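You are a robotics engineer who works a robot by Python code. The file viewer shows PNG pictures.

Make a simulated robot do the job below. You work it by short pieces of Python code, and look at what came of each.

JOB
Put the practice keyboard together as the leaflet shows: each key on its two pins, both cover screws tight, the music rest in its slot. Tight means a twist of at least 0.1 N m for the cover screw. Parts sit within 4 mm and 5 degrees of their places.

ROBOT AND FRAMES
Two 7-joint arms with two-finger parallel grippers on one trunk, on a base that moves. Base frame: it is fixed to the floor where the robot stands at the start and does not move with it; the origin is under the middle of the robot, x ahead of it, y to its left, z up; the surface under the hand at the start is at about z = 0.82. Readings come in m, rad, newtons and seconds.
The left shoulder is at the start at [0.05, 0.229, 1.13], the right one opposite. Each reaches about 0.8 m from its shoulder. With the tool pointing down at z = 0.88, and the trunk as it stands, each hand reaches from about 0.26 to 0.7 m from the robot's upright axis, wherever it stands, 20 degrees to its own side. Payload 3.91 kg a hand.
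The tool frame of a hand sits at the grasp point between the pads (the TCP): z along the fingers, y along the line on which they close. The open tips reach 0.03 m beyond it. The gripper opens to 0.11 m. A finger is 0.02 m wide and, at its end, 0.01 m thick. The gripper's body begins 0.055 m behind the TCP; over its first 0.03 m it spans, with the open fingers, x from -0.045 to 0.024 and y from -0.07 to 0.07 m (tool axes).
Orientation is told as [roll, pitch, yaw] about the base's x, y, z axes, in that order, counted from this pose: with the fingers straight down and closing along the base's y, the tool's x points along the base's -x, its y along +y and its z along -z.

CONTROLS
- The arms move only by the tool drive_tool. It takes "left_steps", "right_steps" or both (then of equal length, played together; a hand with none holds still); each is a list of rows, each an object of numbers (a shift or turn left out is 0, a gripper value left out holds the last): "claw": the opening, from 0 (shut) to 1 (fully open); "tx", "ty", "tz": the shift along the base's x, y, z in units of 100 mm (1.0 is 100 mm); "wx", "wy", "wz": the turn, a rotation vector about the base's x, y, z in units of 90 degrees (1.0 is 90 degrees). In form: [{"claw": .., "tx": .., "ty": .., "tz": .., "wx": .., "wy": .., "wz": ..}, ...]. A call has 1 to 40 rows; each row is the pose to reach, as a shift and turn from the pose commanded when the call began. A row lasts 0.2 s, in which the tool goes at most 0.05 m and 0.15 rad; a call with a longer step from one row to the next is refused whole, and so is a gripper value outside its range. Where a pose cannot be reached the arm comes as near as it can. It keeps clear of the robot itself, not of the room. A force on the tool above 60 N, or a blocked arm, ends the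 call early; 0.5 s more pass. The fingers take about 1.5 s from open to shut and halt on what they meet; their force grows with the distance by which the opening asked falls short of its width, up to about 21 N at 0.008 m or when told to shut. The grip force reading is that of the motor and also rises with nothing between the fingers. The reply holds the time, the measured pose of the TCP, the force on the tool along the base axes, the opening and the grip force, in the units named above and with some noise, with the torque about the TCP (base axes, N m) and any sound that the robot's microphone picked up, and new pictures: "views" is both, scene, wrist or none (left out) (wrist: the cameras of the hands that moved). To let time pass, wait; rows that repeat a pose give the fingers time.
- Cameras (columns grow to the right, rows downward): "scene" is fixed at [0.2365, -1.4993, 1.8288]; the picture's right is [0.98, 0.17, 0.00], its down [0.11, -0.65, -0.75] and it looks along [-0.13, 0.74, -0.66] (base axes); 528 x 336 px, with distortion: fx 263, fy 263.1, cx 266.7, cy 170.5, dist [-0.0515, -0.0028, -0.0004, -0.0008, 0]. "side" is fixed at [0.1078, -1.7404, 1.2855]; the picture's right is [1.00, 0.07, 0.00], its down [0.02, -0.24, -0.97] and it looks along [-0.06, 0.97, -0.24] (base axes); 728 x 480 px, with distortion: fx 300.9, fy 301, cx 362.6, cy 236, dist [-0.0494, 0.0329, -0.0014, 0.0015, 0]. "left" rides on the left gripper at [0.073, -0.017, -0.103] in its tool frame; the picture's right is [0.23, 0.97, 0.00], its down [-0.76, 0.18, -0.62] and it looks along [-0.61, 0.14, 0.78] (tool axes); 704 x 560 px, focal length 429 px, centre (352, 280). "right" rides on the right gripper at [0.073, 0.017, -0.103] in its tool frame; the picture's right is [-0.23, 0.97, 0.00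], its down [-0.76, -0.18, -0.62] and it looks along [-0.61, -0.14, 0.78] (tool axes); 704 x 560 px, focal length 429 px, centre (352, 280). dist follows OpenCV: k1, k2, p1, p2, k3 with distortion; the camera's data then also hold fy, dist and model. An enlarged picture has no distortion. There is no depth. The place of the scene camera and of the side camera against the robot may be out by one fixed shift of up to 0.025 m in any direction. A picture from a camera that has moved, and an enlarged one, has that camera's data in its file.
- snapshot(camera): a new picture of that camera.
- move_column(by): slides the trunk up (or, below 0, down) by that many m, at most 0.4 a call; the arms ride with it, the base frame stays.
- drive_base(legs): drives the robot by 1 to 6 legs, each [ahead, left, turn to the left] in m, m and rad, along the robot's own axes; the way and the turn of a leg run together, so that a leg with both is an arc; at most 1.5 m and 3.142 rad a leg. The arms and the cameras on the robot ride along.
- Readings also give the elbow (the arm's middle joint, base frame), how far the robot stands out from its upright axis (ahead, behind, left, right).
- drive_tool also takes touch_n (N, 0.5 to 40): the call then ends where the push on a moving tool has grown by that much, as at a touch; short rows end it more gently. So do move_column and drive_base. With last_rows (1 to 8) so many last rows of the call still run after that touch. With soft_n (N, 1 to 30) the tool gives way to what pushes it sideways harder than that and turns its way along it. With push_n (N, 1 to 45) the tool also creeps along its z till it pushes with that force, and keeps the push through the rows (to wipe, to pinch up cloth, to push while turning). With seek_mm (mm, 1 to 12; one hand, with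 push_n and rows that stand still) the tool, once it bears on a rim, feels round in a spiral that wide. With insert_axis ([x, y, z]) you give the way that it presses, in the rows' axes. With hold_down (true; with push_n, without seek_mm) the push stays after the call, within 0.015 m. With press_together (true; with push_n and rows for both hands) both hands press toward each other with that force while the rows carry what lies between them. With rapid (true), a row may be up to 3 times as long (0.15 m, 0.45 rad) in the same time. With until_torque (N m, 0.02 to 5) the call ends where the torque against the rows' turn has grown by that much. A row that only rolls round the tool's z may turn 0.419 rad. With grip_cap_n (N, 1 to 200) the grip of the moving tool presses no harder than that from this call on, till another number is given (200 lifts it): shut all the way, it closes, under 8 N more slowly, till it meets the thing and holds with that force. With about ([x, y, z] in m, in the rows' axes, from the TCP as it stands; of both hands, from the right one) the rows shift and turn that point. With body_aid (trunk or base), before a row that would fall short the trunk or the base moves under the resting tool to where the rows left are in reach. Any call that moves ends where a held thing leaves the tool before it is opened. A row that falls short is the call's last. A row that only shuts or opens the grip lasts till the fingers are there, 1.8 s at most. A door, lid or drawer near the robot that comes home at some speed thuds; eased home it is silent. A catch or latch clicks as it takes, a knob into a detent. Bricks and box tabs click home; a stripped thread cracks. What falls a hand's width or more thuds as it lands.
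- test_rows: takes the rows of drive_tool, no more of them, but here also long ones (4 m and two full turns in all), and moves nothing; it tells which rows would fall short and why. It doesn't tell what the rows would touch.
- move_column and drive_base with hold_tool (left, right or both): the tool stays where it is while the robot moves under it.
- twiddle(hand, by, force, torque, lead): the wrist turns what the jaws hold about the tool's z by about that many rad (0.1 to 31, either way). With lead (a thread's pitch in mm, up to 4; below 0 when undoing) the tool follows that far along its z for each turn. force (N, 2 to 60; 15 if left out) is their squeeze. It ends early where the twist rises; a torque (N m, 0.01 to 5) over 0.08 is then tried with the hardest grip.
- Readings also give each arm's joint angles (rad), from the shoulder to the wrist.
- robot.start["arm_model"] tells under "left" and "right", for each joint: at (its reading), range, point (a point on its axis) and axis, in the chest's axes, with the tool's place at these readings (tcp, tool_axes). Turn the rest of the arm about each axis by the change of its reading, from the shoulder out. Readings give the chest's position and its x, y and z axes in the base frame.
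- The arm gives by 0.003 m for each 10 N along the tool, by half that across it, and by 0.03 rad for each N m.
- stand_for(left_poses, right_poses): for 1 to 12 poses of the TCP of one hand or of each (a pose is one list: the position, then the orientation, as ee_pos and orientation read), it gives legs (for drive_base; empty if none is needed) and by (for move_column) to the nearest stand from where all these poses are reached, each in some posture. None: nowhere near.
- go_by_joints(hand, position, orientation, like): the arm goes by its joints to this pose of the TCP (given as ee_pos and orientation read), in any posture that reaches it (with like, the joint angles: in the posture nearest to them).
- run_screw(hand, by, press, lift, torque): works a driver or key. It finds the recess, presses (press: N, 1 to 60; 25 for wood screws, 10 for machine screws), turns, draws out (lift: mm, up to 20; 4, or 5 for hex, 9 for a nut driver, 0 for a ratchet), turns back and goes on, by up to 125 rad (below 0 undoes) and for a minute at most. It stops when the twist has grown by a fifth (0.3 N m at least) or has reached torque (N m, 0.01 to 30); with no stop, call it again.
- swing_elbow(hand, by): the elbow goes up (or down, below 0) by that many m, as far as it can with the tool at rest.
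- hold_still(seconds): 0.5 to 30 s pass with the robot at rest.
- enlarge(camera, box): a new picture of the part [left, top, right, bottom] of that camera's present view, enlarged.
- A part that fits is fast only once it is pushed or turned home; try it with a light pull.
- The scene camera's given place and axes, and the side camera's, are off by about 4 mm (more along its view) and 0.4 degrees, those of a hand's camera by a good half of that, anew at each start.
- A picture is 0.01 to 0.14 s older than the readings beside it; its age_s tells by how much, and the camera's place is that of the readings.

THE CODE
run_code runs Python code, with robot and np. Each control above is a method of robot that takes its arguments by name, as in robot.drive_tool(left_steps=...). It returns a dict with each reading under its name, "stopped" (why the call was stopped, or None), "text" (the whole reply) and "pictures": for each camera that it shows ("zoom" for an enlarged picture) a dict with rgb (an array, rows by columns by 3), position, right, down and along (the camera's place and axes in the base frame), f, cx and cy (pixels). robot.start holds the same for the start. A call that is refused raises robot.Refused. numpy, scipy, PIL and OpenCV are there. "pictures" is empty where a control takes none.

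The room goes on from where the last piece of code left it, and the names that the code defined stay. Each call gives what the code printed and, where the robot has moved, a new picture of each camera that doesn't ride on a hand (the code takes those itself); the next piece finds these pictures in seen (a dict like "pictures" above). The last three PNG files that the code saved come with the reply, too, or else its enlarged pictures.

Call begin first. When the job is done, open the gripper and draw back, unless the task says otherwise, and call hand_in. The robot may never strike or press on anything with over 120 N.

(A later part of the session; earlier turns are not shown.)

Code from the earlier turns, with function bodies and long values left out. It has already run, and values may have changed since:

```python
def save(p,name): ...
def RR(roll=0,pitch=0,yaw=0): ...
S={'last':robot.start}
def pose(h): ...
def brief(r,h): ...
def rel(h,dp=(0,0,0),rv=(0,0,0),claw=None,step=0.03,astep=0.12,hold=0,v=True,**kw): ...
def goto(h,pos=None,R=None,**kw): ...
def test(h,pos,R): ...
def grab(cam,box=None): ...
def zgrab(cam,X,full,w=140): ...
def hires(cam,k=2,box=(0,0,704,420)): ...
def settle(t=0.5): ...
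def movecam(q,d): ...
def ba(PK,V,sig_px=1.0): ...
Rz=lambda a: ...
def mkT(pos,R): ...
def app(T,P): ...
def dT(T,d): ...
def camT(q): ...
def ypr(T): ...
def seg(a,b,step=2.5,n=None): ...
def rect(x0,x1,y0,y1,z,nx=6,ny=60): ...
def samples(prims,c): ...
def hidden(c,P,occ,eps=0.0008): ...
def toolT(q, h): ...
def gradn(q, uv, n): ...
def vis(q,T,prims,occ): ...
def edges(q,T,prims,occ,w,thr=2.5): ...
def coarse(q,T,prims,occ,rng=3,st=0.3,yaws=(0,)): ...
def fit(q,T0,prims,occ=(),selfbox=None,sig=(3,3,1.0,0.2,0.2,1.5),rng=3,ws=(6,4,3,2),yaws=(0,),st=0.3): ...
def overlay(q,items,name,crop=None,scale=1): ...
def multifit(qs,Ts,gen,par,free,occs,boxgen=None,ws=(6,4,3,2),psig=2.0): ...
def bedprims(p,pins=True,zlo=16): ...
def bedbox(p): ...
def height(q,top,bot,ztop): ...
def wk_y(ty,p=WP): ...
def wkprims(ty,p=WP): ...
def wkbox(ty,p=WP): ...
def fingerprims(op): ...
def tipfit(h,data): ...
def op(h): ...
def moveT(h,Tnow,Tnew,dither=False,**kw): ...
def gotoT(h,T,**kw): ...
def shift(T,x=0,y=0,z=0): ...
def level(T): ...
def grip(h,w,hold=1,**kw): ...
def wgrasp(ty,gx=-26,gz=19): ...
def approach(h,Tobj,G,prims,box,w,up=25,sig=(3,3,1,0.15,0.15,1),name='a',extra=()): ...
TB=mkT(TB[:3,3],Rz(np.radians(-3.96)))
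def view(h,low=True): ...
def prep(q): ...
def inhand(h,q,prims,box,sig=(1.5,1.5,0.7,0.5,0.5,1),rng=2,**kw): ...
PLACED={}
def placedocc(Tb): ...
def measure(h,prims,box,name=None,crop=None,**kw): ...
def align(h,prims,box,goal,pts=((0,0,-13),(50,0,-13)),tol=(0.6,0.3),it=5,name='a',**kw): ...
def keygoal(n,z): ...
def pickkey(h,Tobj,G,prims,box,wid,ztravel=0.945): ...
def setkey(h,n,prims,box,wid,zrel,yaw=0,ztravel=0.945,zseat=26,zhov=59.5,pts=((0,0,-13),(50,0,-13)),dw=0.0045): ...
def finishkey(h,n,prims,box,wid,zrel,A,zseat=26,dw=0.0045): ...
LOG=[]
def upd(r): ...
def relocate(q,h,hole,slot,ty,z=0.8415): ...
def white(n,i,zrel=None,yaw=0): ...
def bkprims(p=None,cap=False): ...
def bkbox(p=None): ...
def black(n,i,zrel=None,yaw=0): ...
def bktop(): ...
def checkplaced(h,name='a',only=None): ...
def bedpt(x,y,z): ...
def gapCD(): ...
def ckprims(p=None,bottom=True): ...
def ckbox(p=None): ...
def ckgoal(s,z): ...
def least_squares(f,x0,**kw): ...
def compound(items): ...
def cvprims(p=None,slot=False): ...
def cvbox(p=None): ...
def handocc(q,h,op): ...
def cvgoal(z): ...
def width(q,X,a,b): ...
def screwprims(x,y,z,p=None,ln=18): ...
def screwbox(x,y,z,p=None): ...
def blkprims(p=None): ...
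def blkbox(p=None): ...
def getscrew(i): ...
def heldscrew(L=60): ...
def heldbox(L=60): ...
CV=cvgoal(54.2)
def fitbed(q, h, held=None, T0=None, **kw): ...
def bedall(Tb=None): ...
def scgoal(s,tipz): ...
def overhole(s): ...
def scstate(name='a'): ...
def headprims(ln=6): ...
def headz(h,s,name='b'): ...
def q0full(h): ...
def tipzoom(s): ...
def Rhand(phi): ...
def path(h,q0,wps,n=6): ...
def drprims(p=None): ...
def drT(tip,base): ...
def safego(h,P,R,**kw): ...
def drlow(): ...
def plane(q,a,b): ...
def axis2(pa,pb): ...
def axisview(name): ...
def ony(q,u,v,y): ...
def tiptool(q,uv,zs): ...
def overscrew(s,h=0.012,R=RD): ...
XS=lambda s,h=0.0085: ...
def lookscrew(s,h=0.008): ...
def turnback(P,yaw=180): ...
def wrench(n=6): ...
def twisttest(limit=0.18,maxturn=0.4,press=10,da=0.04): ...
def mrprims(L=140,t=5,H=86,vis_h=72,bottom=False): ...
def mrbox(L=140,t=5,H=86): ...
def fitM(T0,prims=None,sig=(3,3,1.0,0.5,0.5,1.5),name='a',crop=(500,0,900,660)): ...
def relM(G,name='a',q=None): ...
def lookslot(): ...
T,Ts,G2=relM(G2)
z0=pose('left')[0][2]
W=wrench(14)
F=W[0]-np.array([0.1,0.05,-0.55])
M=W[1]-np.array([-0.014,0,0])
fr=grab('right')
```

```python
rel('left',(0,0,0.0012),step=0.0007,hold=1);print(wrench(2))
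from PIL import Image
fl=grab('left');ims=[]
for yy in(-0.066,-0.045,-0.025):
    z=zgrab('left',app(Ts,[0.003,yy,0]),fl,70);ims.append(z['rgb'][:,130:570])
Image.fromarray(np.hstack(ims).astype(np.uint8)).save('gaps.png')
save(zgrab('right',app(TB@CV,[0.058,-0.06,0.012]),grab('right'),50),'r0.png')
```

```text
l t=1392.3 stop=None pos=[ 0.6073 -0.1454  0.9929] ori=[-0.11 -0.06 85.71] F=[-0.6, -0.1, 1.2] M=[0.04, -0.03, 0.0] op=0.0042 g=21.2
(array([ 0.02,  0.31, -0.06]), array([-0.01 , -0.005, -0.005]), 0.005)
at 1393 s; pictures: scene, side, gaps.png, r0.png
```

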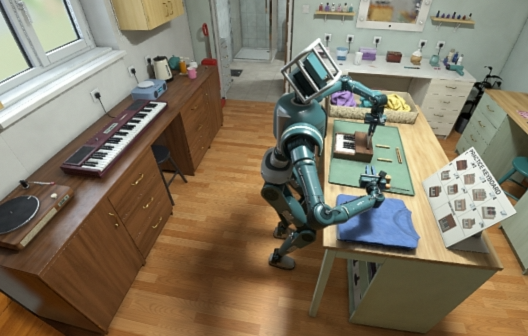

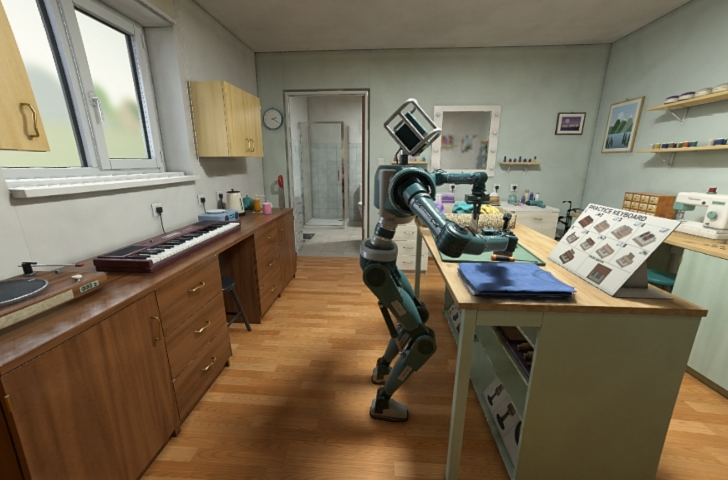

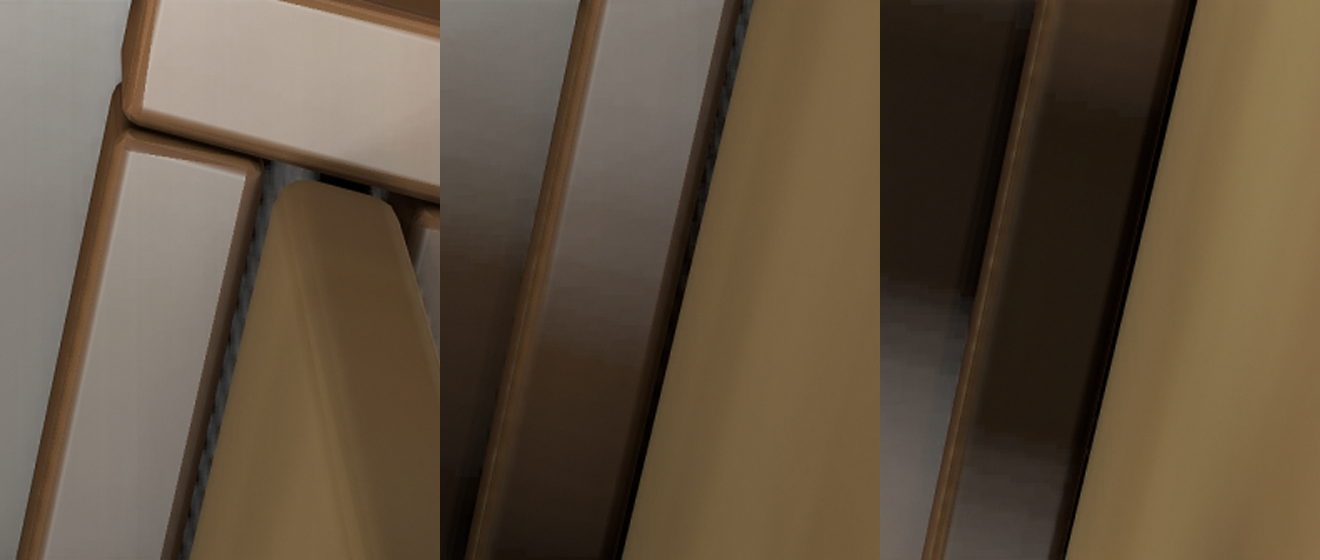

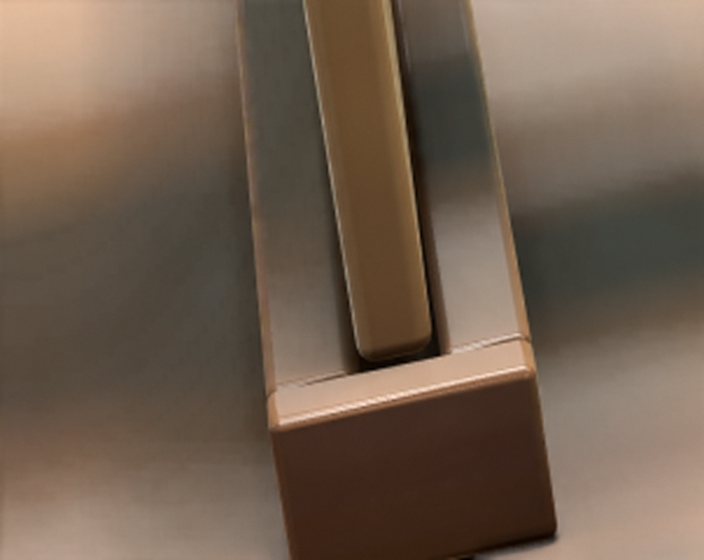

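```python
def gaps():
    fl=grab('left');ims=[]
    for yy in(-0.066,-0.045,-0.025):
        z=zgrab('left',app(Ts,[0.003,yy,0]),fl,70);ims.append(z['rgb'][:,130:570])
    Image.fromarray(np.hstack(ims).astype(np.uint8)).save('gaps.png')
    save(zgrab('right',app(TB@CV,[0.058,-0.06,0.012]),grab('right'),50),'r0.png')
rel('left',(-0.0003,0,0),(0,0,np.radians(0.42)),astep=0.004,hold=2);print(wrench(2))
gaps()
```

```text
l t=1394.2 stop=None pos=[ 0.6073 -0.1453  0.9928] ori=[-0.11  0.   86.17] F=[-0.3, 0.1, -0.6] M=[0.03, -0.01, -0.01] op=0.0042 g=20.8
(array([-0.2 , -0.05, -0.31]), array([-0.005,  0.015,  0.   ]), 0.01)
at 1395 s; pictures: scene, side, gaps.png, r0.png
```

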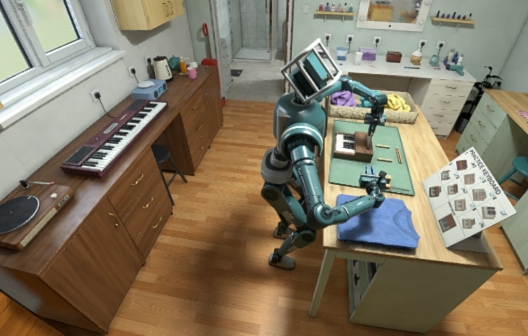

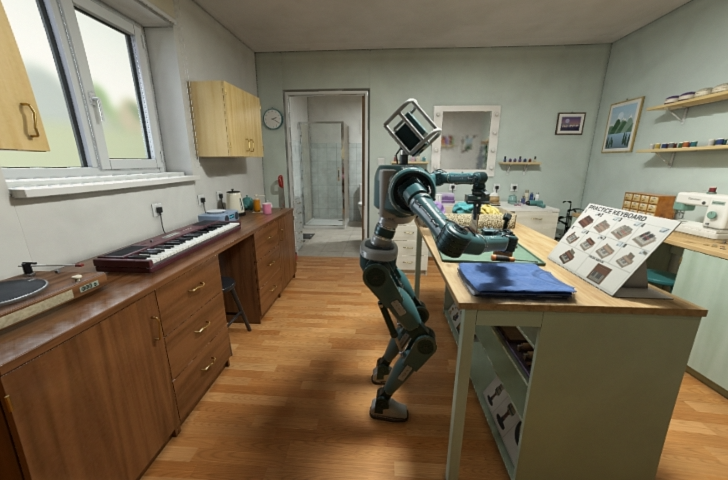

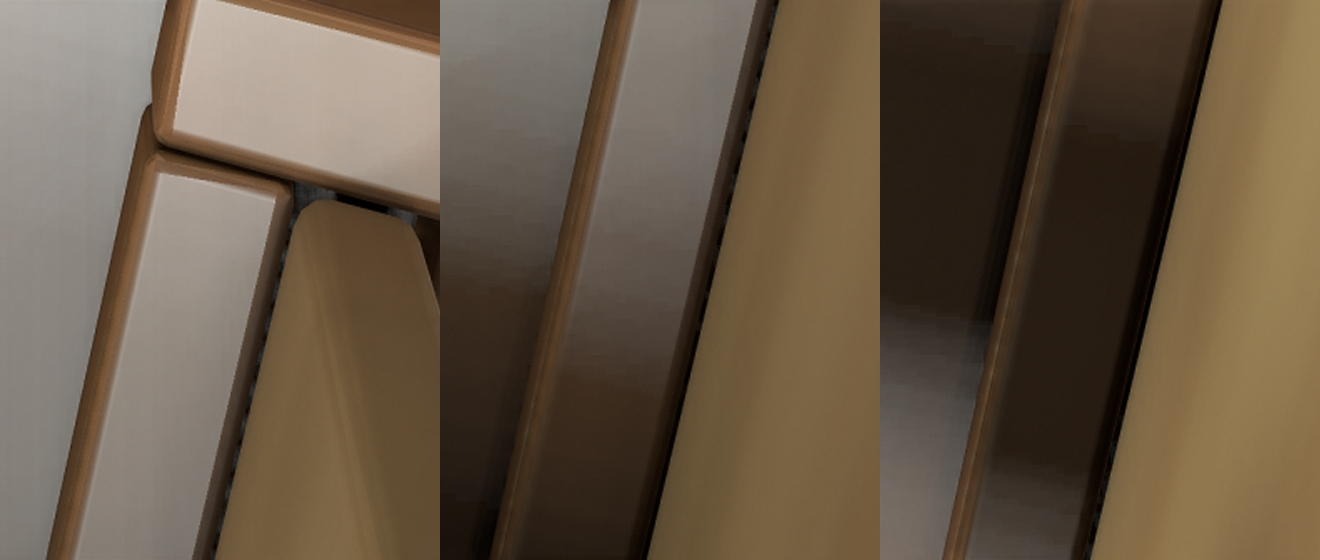

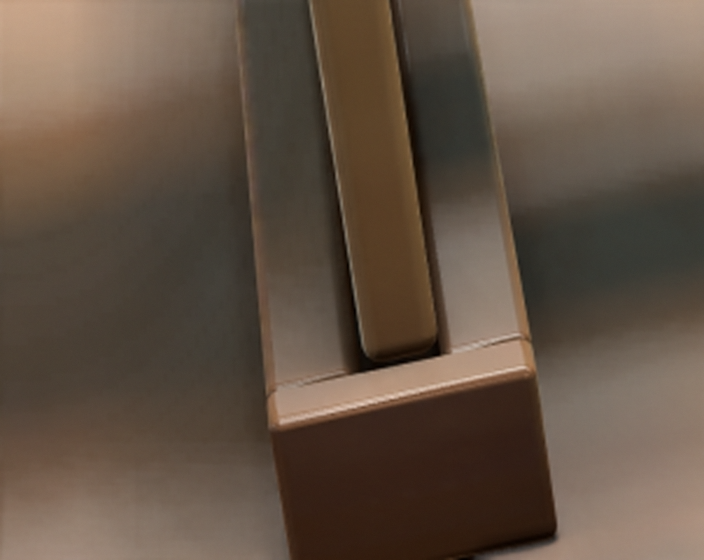

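```python
z0=pose('left')[0][2]
rel('left',(-0.0002,0,-0.016),step=0.001,touch_n=3);print(wrench(3),z0-pose('left')[0][2])
lookslot()
```

```text
>> stopped in row 16 (left hand): the force on the tool changed by as much as was asked; the commanded pose now lies on the row's line, as far along as the tool got
l t=1399.0 stop=stopped in row 16 (left hand): the force on the tool changed by as much as was asked; the commanded pose now lies on the row's line, as far along as the tool got pos=[ 0.6066 -0.1442  0.9809] ori=[-0.17  0.   86.17] F=[0.6, 0.1, -0.3] M=[0.02, 0.01, 0.0] op=0.0042 g=20.6
(array([0.14, 0.18, 0.06]), array([-0.003,  0.003, -0.01 ]), 0.022) 0.011900000000000022
at 1400 s; pictures: scene, side, r0.png, l0.png
```

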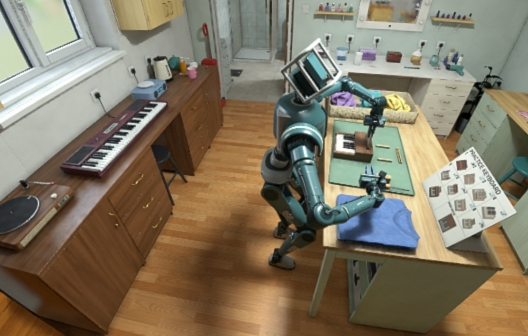

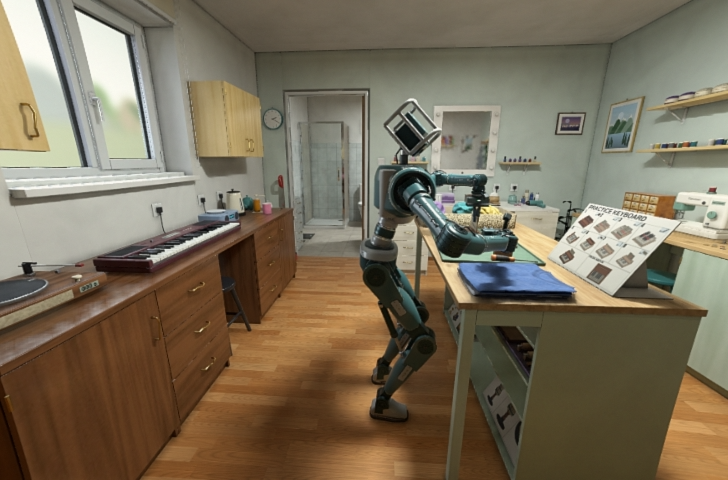

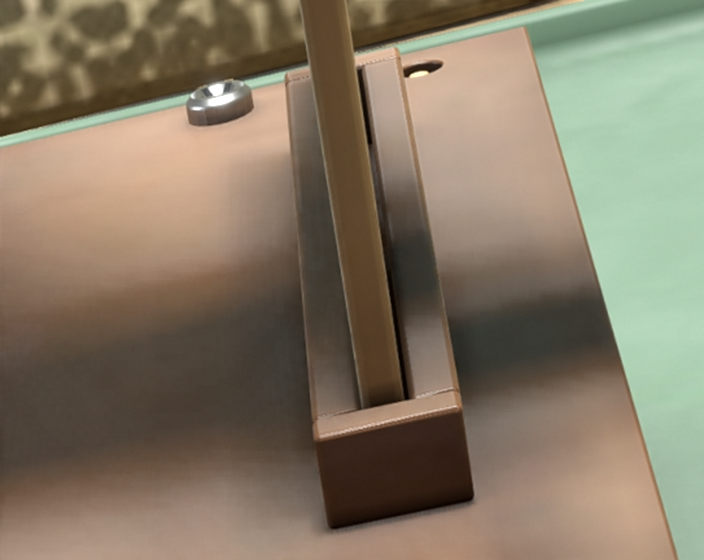

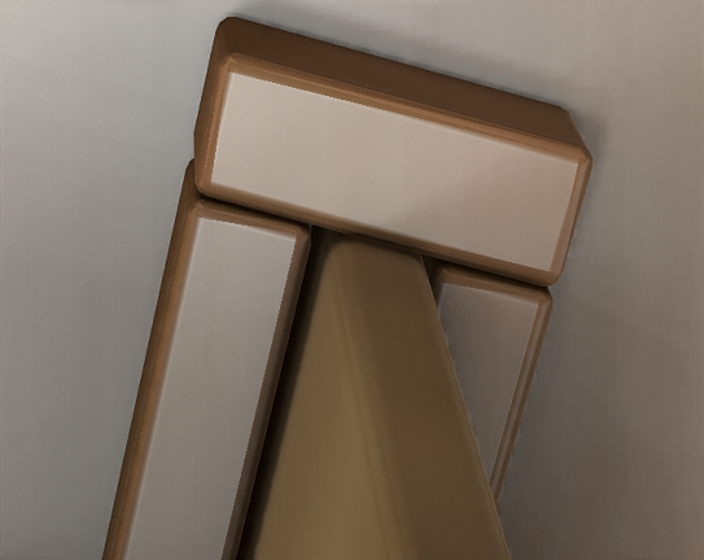

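```python
r=upd(robot.drive_tool(left_steps=[{'claw':0.06}]*2+[{'claw':0.14}]*2+[{'claw':0.3}]*3));print(brief(r,'left'))
settle(1.0)
rel('left',(0,0,0.05),step=0.005,touch_n=3)
rel('left',(0,0,0.03),step=0.015,v=False);settle(1.0)
q=view('left');save(q,'l0.png')
fr=grab('right');save(fr,'r0.png')
```

```text
t=1402.4 stop=None pos=[ 0.6062 -0.1447  0.9809] ori=[-0.11  0.   86.17] F=[0.4, -0.1, 0.5] M=[-0.02, 0.01, -0.03] op=0.0326 g=0.0
l t=1405.9 stop=None pos=[ 0.6067 -0.1444  1.0309] ori=[-0.11  0.   86.17] F=[-0.4, 0.2, -0.3] M=[-0.01, 0.0, 0.0] op=0.0326 g=0.0
at 1408 s; pictures: scene, side, l0.png, r0.png
```

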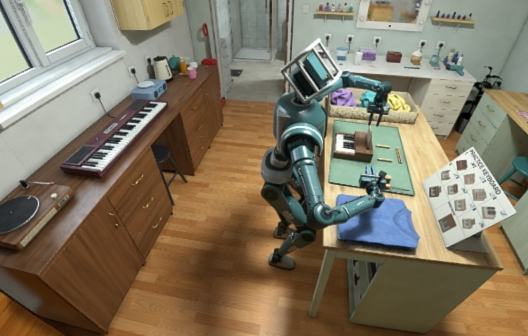

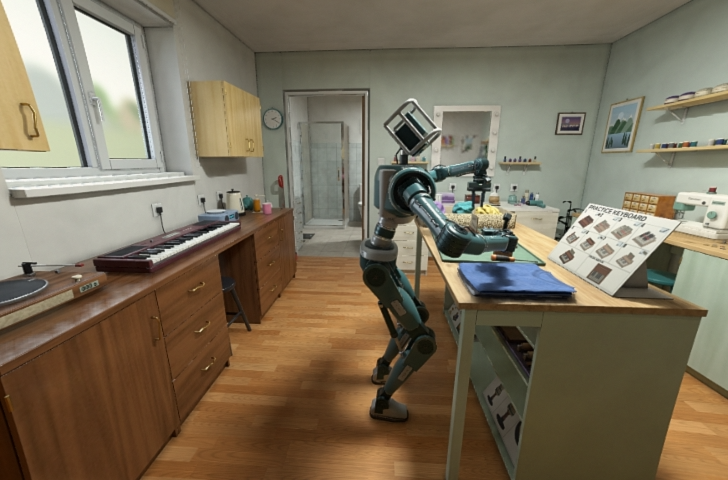

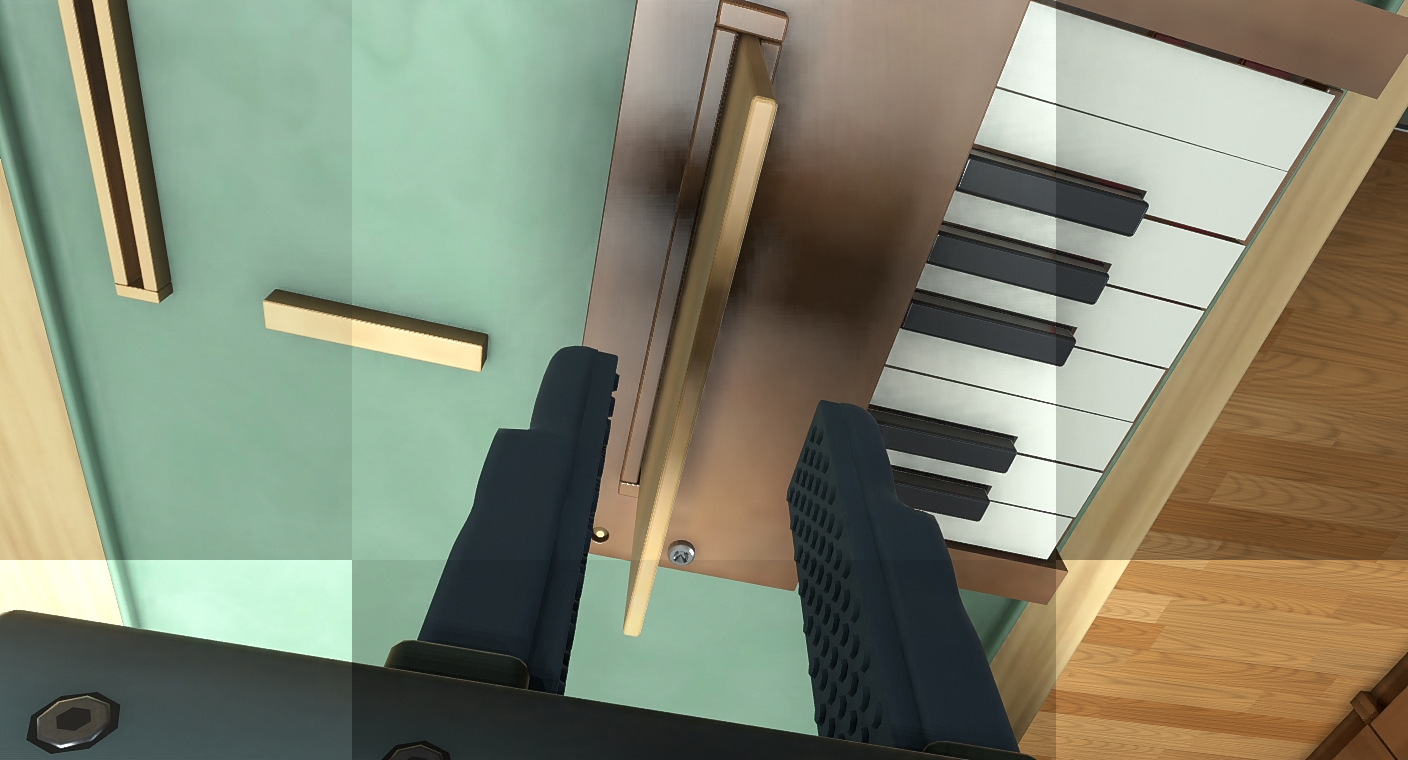

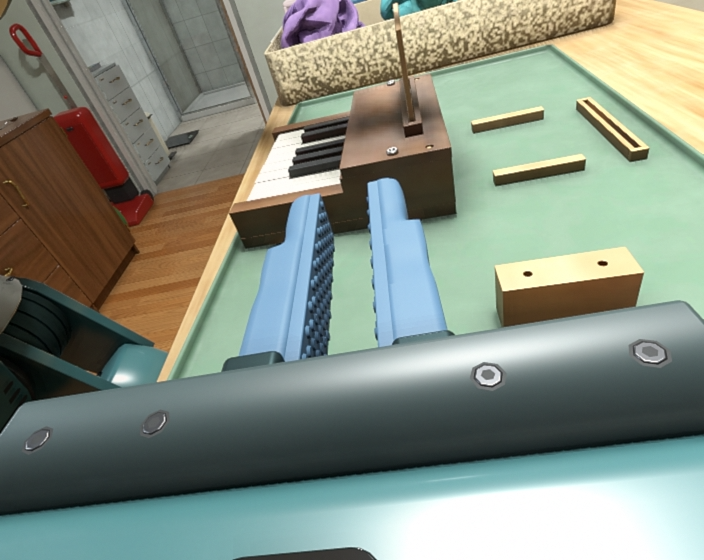

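```python
oc=handocc(q,'left',op('left'))
T0=Ts@mkT([0,0,0.086-0.0117],np.eye(3))
T,inf=fit(q,T0,mrprims(),oc,mrbox(),sig=(2,1.5,1,0.5,2,0.5),rng=4)
Tb,ib,_=fitbed(q,'left',held=(T,mrbox()),T0=TB@mkT([0.0012,0,0],np.eye(3)))
print('rest in cover',ypr(np.linalg.inv(Tb@CV@mkT([0.058,0,0.086],np.eye(3)))@T),inf)
overlay(q,[(T,mrprims(),oc+[(T,mrbox())],(255,0,0))],'a',crop=(550,0,900,680),scale=2)
safego('left',np.array([0.53,-0.11,1.10]),RR(0,0,176),claw=0.9);settle()
q2=view('left');save(q2,'l0.png')
save(grab('right',[225,0,465,255]),'r0.png')
```

```text
rest in cover [-1.03  0.97  0.29] rpy [ 0.31 -0.07 -0.07] {'n': 127, 'of': 156, 'med': 0.41, 'sd': array([0.11, 0.24, 0.89, 0.42, 0.29, 0.09])}
l t=1411.1 stop=None pos=[ 0.5296 -0.1108  1.1004] ori=[ -0.52  -0.11 175.78] F=[0.2, -0.4, 0.4] M=[0.0, 0.01, 0.01] op=0.0989 g=0.1
at 1412 s; pictures: scene, side, a.png, l0.png, r0.png
```

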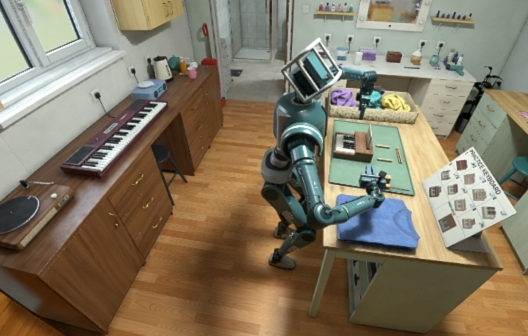

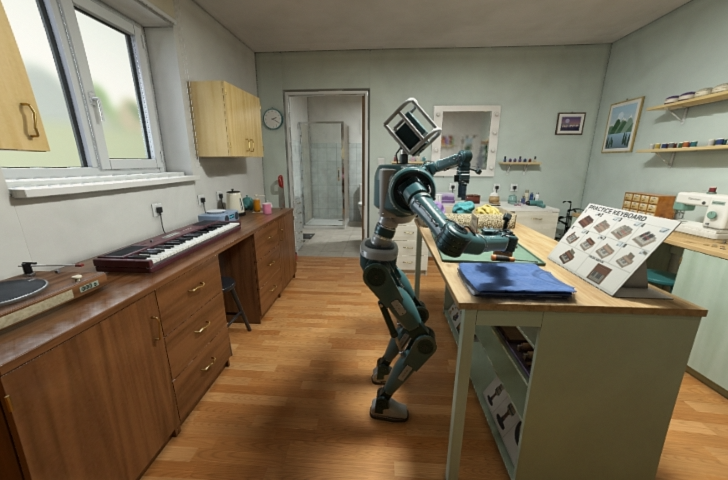

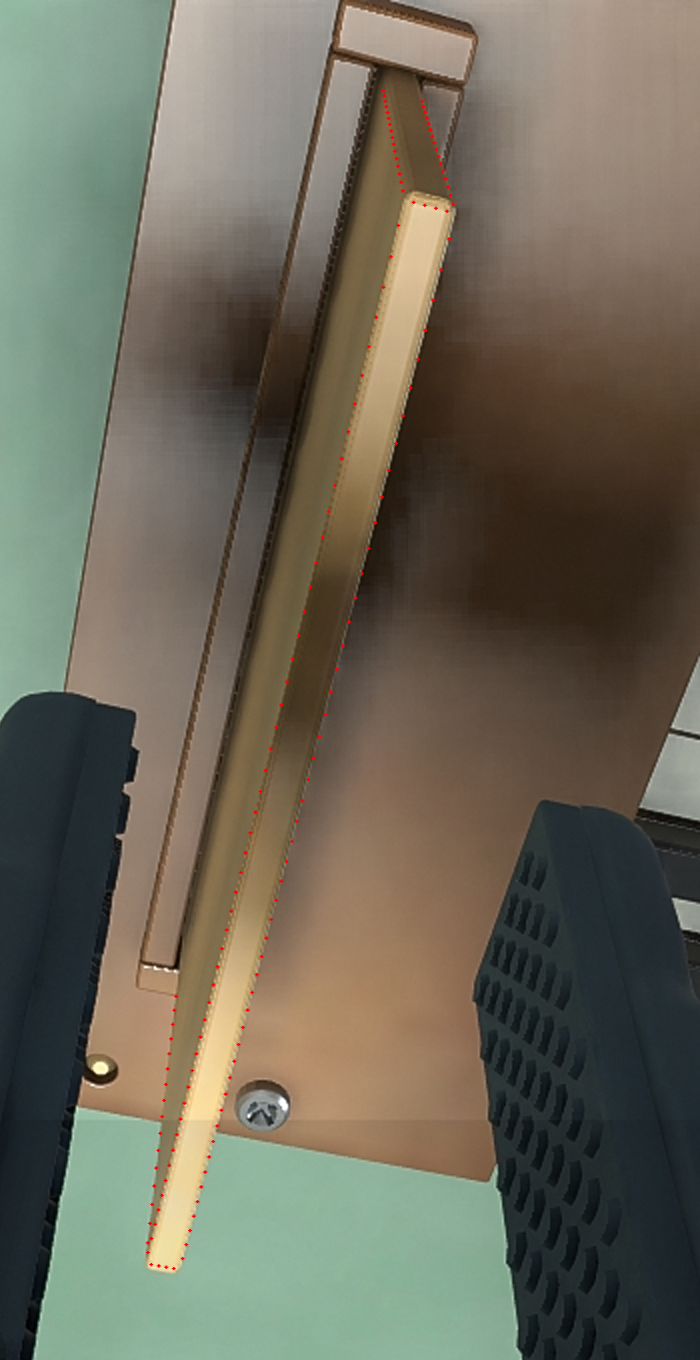

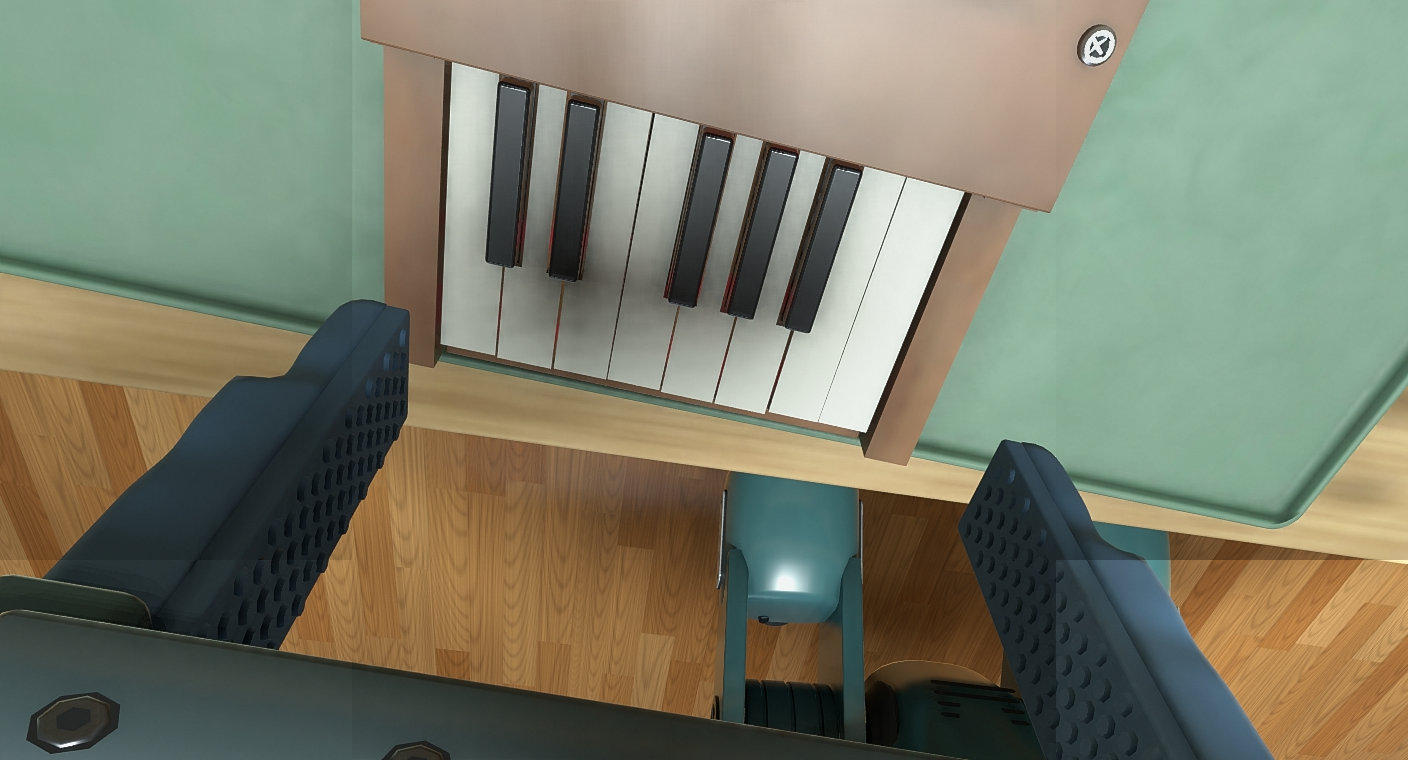

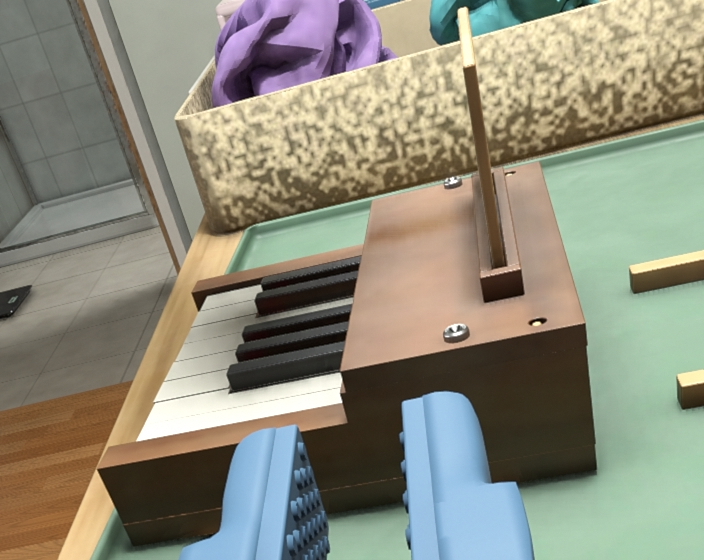

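```python
print(list(PLACED))
try:
    _=checkplaced('left','a',only=[n for n in PLACED if 'cover' not in n.lower() and 'screw' not in n.lower()])
except Exception as e: print('err',e)
```

```text
['C', 'D', 'E', 'F', 'G', 'A', 'B', 'C2', 'C#', 'D#', 'F#', 'G#', 'A#', 'ckL', 'ckR', 'cover']
bed [ 548.99 -111.82  842.67] rpy [-0.01 -0.   -4.27] 115 139
C [-0.49  0.41 -0.05] rpy [-0.3   0.02 -0.02] 110 110
D [-0.87  0.36  0.25] rpy [0.01 0.23 0.02] 102 115
E [-0.9   0.29 -0.05] rpy [-0.05 -0.   -0.12] 113 113
F [-0.82  0.29 -0.16] rpy [ 0.01 -0.1  -0.23] 114 113
G [-0.91  0.62  0.2 ] rpy [-0.05  0.31 -0.16] 115 115
A [-1.23  0.41  0.16] rpy [-0.02  0.23 -0.2 ] 90 90
B [-0.45  0.06 -0.1 ] rpy [ 0.25 -0.16 -0.23] 78 78
C2 [-0.49  0.13 -0.21] rpy [ 0.46 -0.11 -0.29] 98 110
err OpenCV(4.12.0) /io/opencv/modules/imgproc/src/imgwarp.cpp:1703: error: (-215:Assertion failed) !_map1.empty() in function 'remap'
at 1412 s; pictures: 2910_zoom.png, 2911_zoom.png, 2912_zoom.png
```

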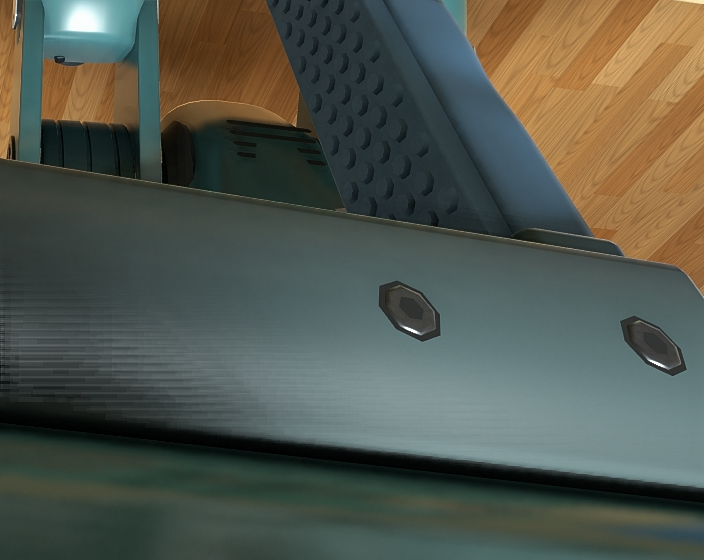

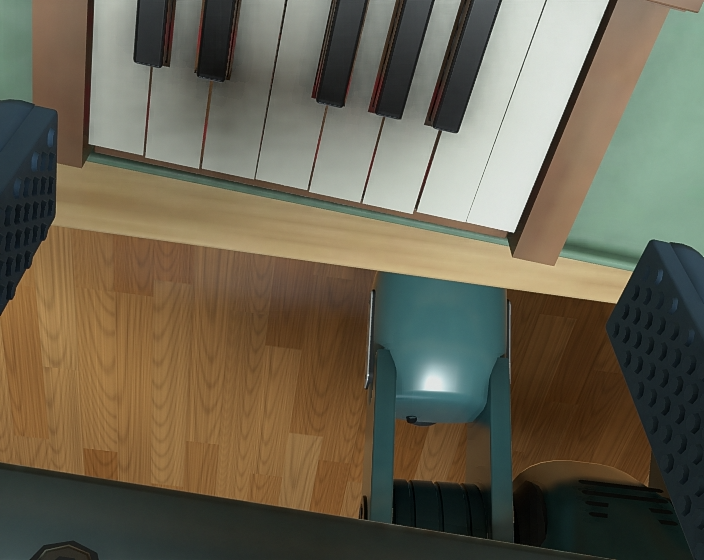

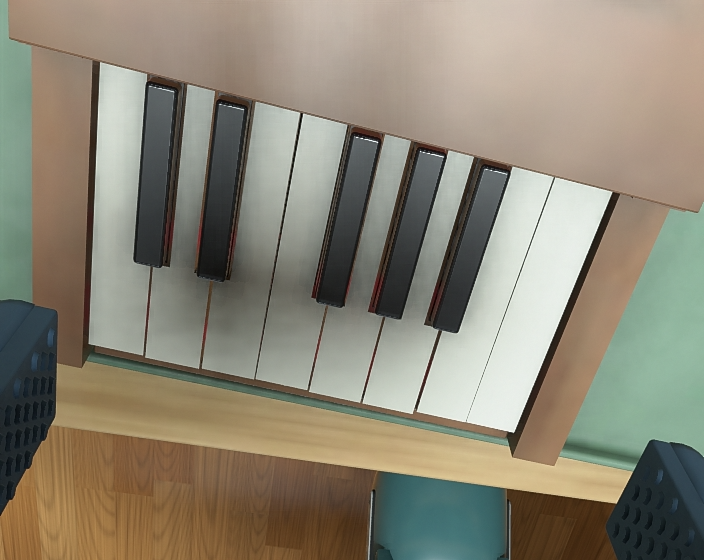

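```python
rel('right',(0,-0.04,0.10),claw=1.0,v=False);settle()
safego('right',np.array([0.47,-0.62,1.10]),RR(0,0,-90));settle()
safego('left',np.array([0.45,-0.09,1.10]),RR(0,0,86),claw=1.0);settle()
safego('left',np.array([0.44,-0.10,1.04]),RR(0,-15,-4));settle()
print(S['last']['left_joint angles'])
save(grab('left'),'l0.png')
```

```text
r t=1416.3 stop=None pos=[ 0.4693 -0.6213  1.099 ] ori=[  0.06   0.34 -90.01] F=[0.2, 0.3, -0.5] M=[0.01, 0.02, 0.02] op=0.1099 g=0.2
l t=1420.1 stop=None pos=[ 0.4485 -0.0912  1.0994] ori=[ 0.17  0.   85.94] F=[0.6, 0.7, 1.3] M=[0.0, 0.0, 0.03] op=0.1099 g=0.1
Traceback (most recent call last):
  File "code153", line 4, in <module>
    safego('left',np.array([0.44,-0.10,1.04]),RR(0,-15,-4));settle()
    ~~~~~~^^^^^^^^^^^^^^^^^^^^^^^^^^^^^^^^^^^^^^^^^^^^^^^^^
  File "code88", line 3, in safego
    t=test(h,P,R);assert t.startswith('every'),t
                         ~~~~~~~~~~~~^^^^^^^^^
AssertionError: left hand would fall short: row 7, 8, 9, 10, 11, 12 (row 7: joint 4 at its end (1 is at the shoulder); short by 0.006 m and 0.122 rad; the last pose is in reach with the trunk moved by -0.1 m; with body_aid the robot looks for a place from which the rows are in reach)
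at 1421 s; pictures: scene, side
```

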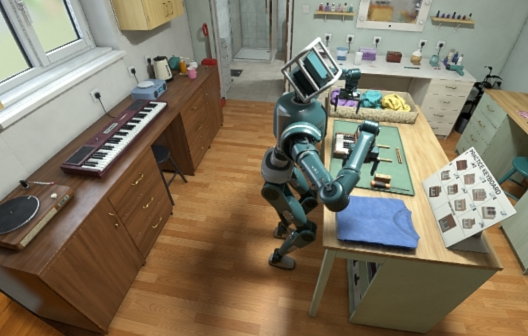

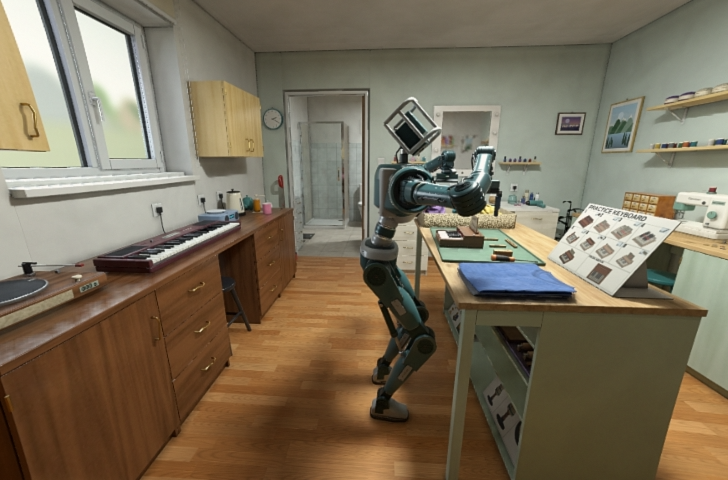

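```python
P=np.array([0.50,-0.09,1.11]);R=RR(0,0,0)
t=test('left',P,R);print(t)
if t.startswith('every'):
    goto('left',P,R);settle()
save(grab('left'),'l0.png')
save(grab('scene',[320,115,430,205]),'s0.png')
```

```text
every row is in reach
l t=1423.5 stop=None pos=[ 0.5009 -0.0889  1.1101] ori=[ 0.11  0.29 -0.4 ] F=[0.6, 0.1, -0.1] M=[0.03, -0.02, 0.0] op=0.1099 g=0.1
at 1424 s; pictures: scene, side, l0.png, s0.png
```

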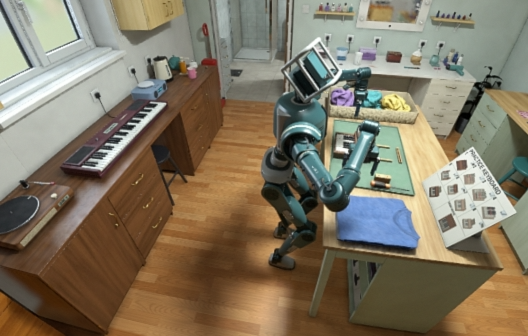

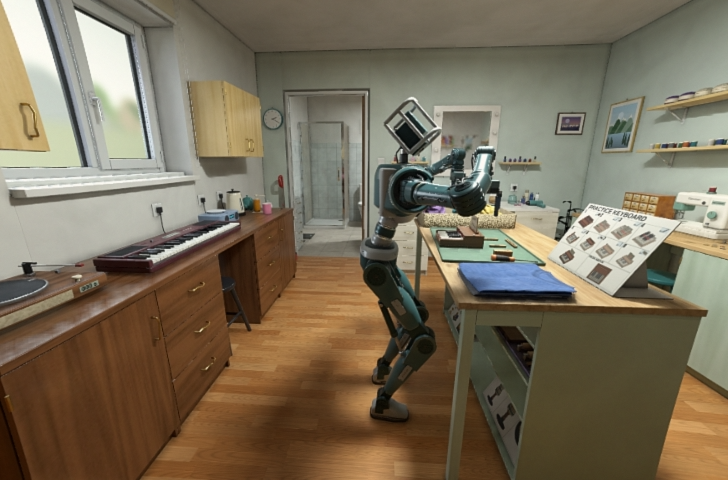

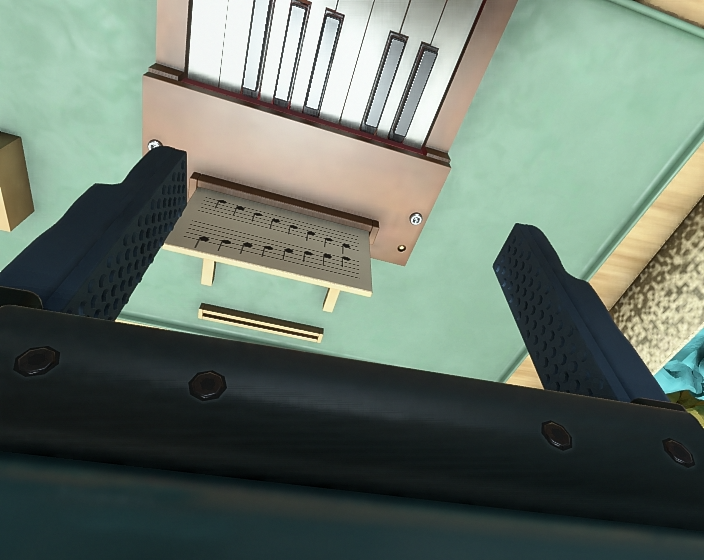

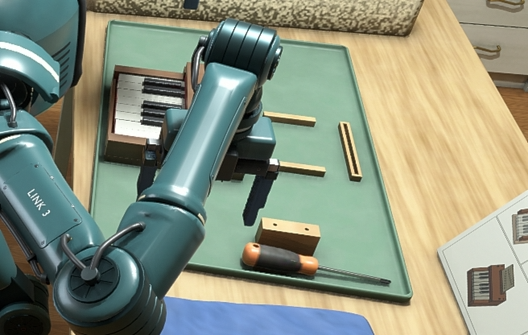

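```python
safego('left',np.array([0.46,0.09,1.15]),RR(0,0,60));r=settle(3.0)
print(r['left_ee_pos'],r['left_opening'],r['right_ee_pos'],r['right_opening'])
save(grab('side',[425,205,545,284]),'s0.png')
print([l for t in LOG[-400:] for l in t.split('\n') if 'sound' in l.lower() or 'crack' in l.lower() or 'thud' in l.lower()])
```

```text
Traceback (most recent call last):
  File "code155", line 1, in <module>
    safego('left',np.array([0.46,0.09,1.15]),RR(0,0,60));r=settle(3.0)
    ~~~~~~^^^^^^^^^^^^^^^^^^^^^^^^^^^^^^^^^^^^^^^^^^^^^^
  File "code88", line 3, in safego
    t=test(h,P,R);assert t.startswith('every'),t
                         ~~~~~~~~~~~~^^^^^^^^^
AssertionError: left hand would fall short: row 6, 7, 8 (row 6: joint 1, 6 at its end (1 is at the shoulder); short by 0.007 m and 0.035 rad; another posture of the arm reaches the last pose; with body_aid the robot looks for a place from which the rows are in reach)
at 1424 s; pictures: scene, side
```

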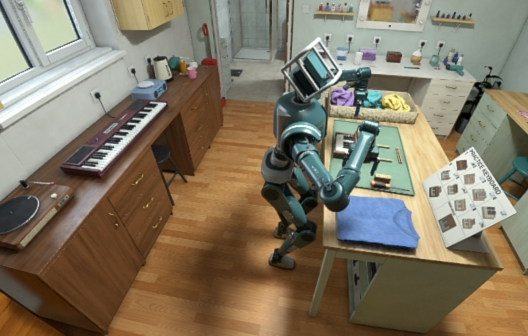

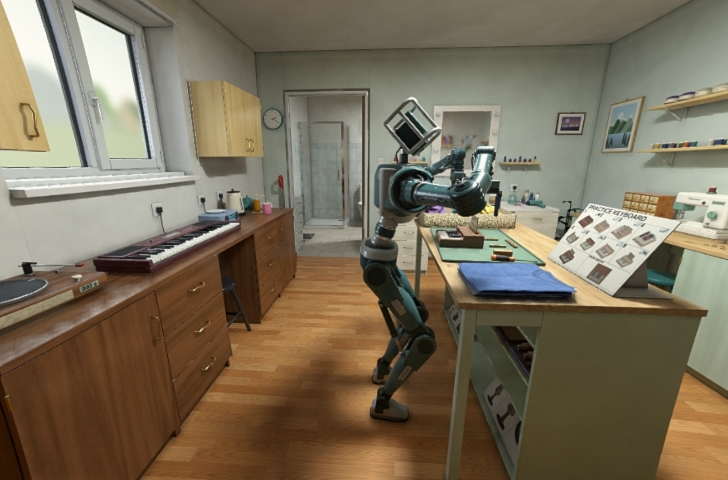

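```python
for P,R in [(np.array([0.50,0.10,1.11]),RR(0,0,60)),(np.array([0.52,0.08,1.11]),RR(0,0,90)),(np.array([0.52,0.03,1.11]),RR(0,0,90))]:
    t=test('left',P,R);print(t)
    if t.startswith('every'):
        goto('left',P,R);break
r=settle(3.0)
print(r['left_ee_pos'],r['left_opening'],r['right_ee_pos'],r['right_opening'])
save(grab('side',[425,205,545,284]),'s0.png')
print([l for t in LOG for l in t.split('\n') if 'sound' in l.lower() or 'crack' in l.lower() or 'thud' in l.lower()])
```

```text
every row is in reach
l t=1426.3 stop=None pos=[0.5017 0.1005 1.1091] ori=[ 0.11 -0.17 60.1 ] F=[0.0, 0.0, -0.5] M=[-0.04, -0.03, -0.02] op=0.1099 g=0.0
[0.5017, 0.1002, 1.1091] 0.1099 [0.4691, -0.621, 1.0989] 0.1099
[]
at 1429 s; pictures: scene, side, s0.png
```

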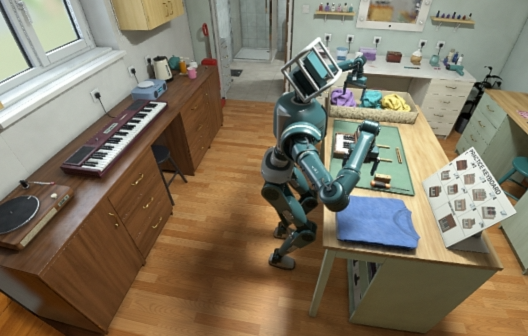

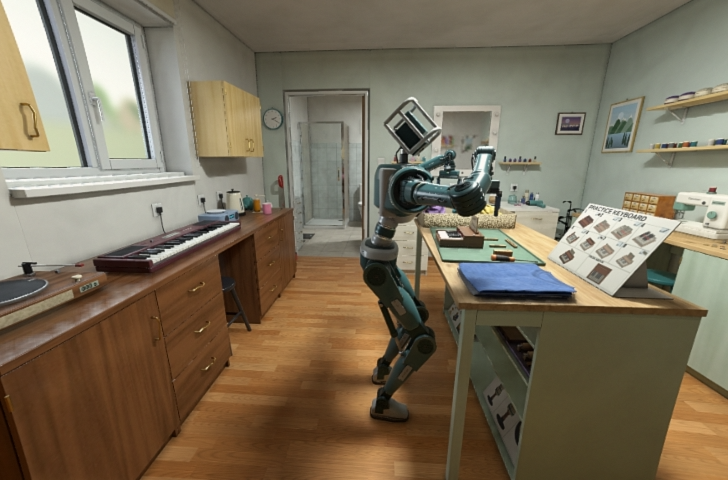

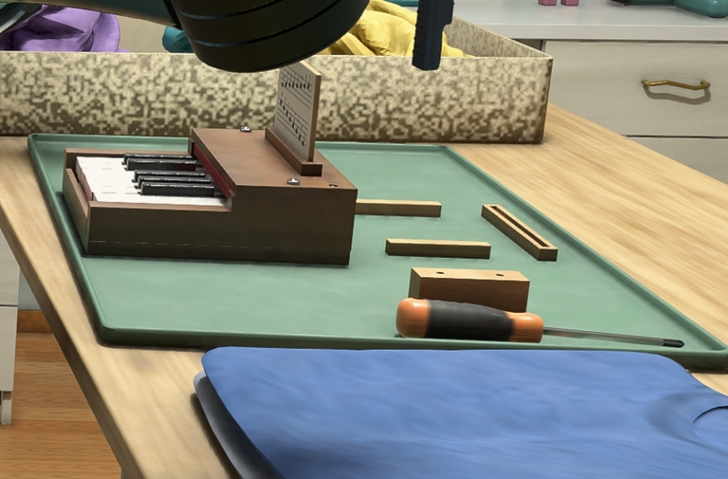

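Request:
hand_in()

```text
Handed in.
```

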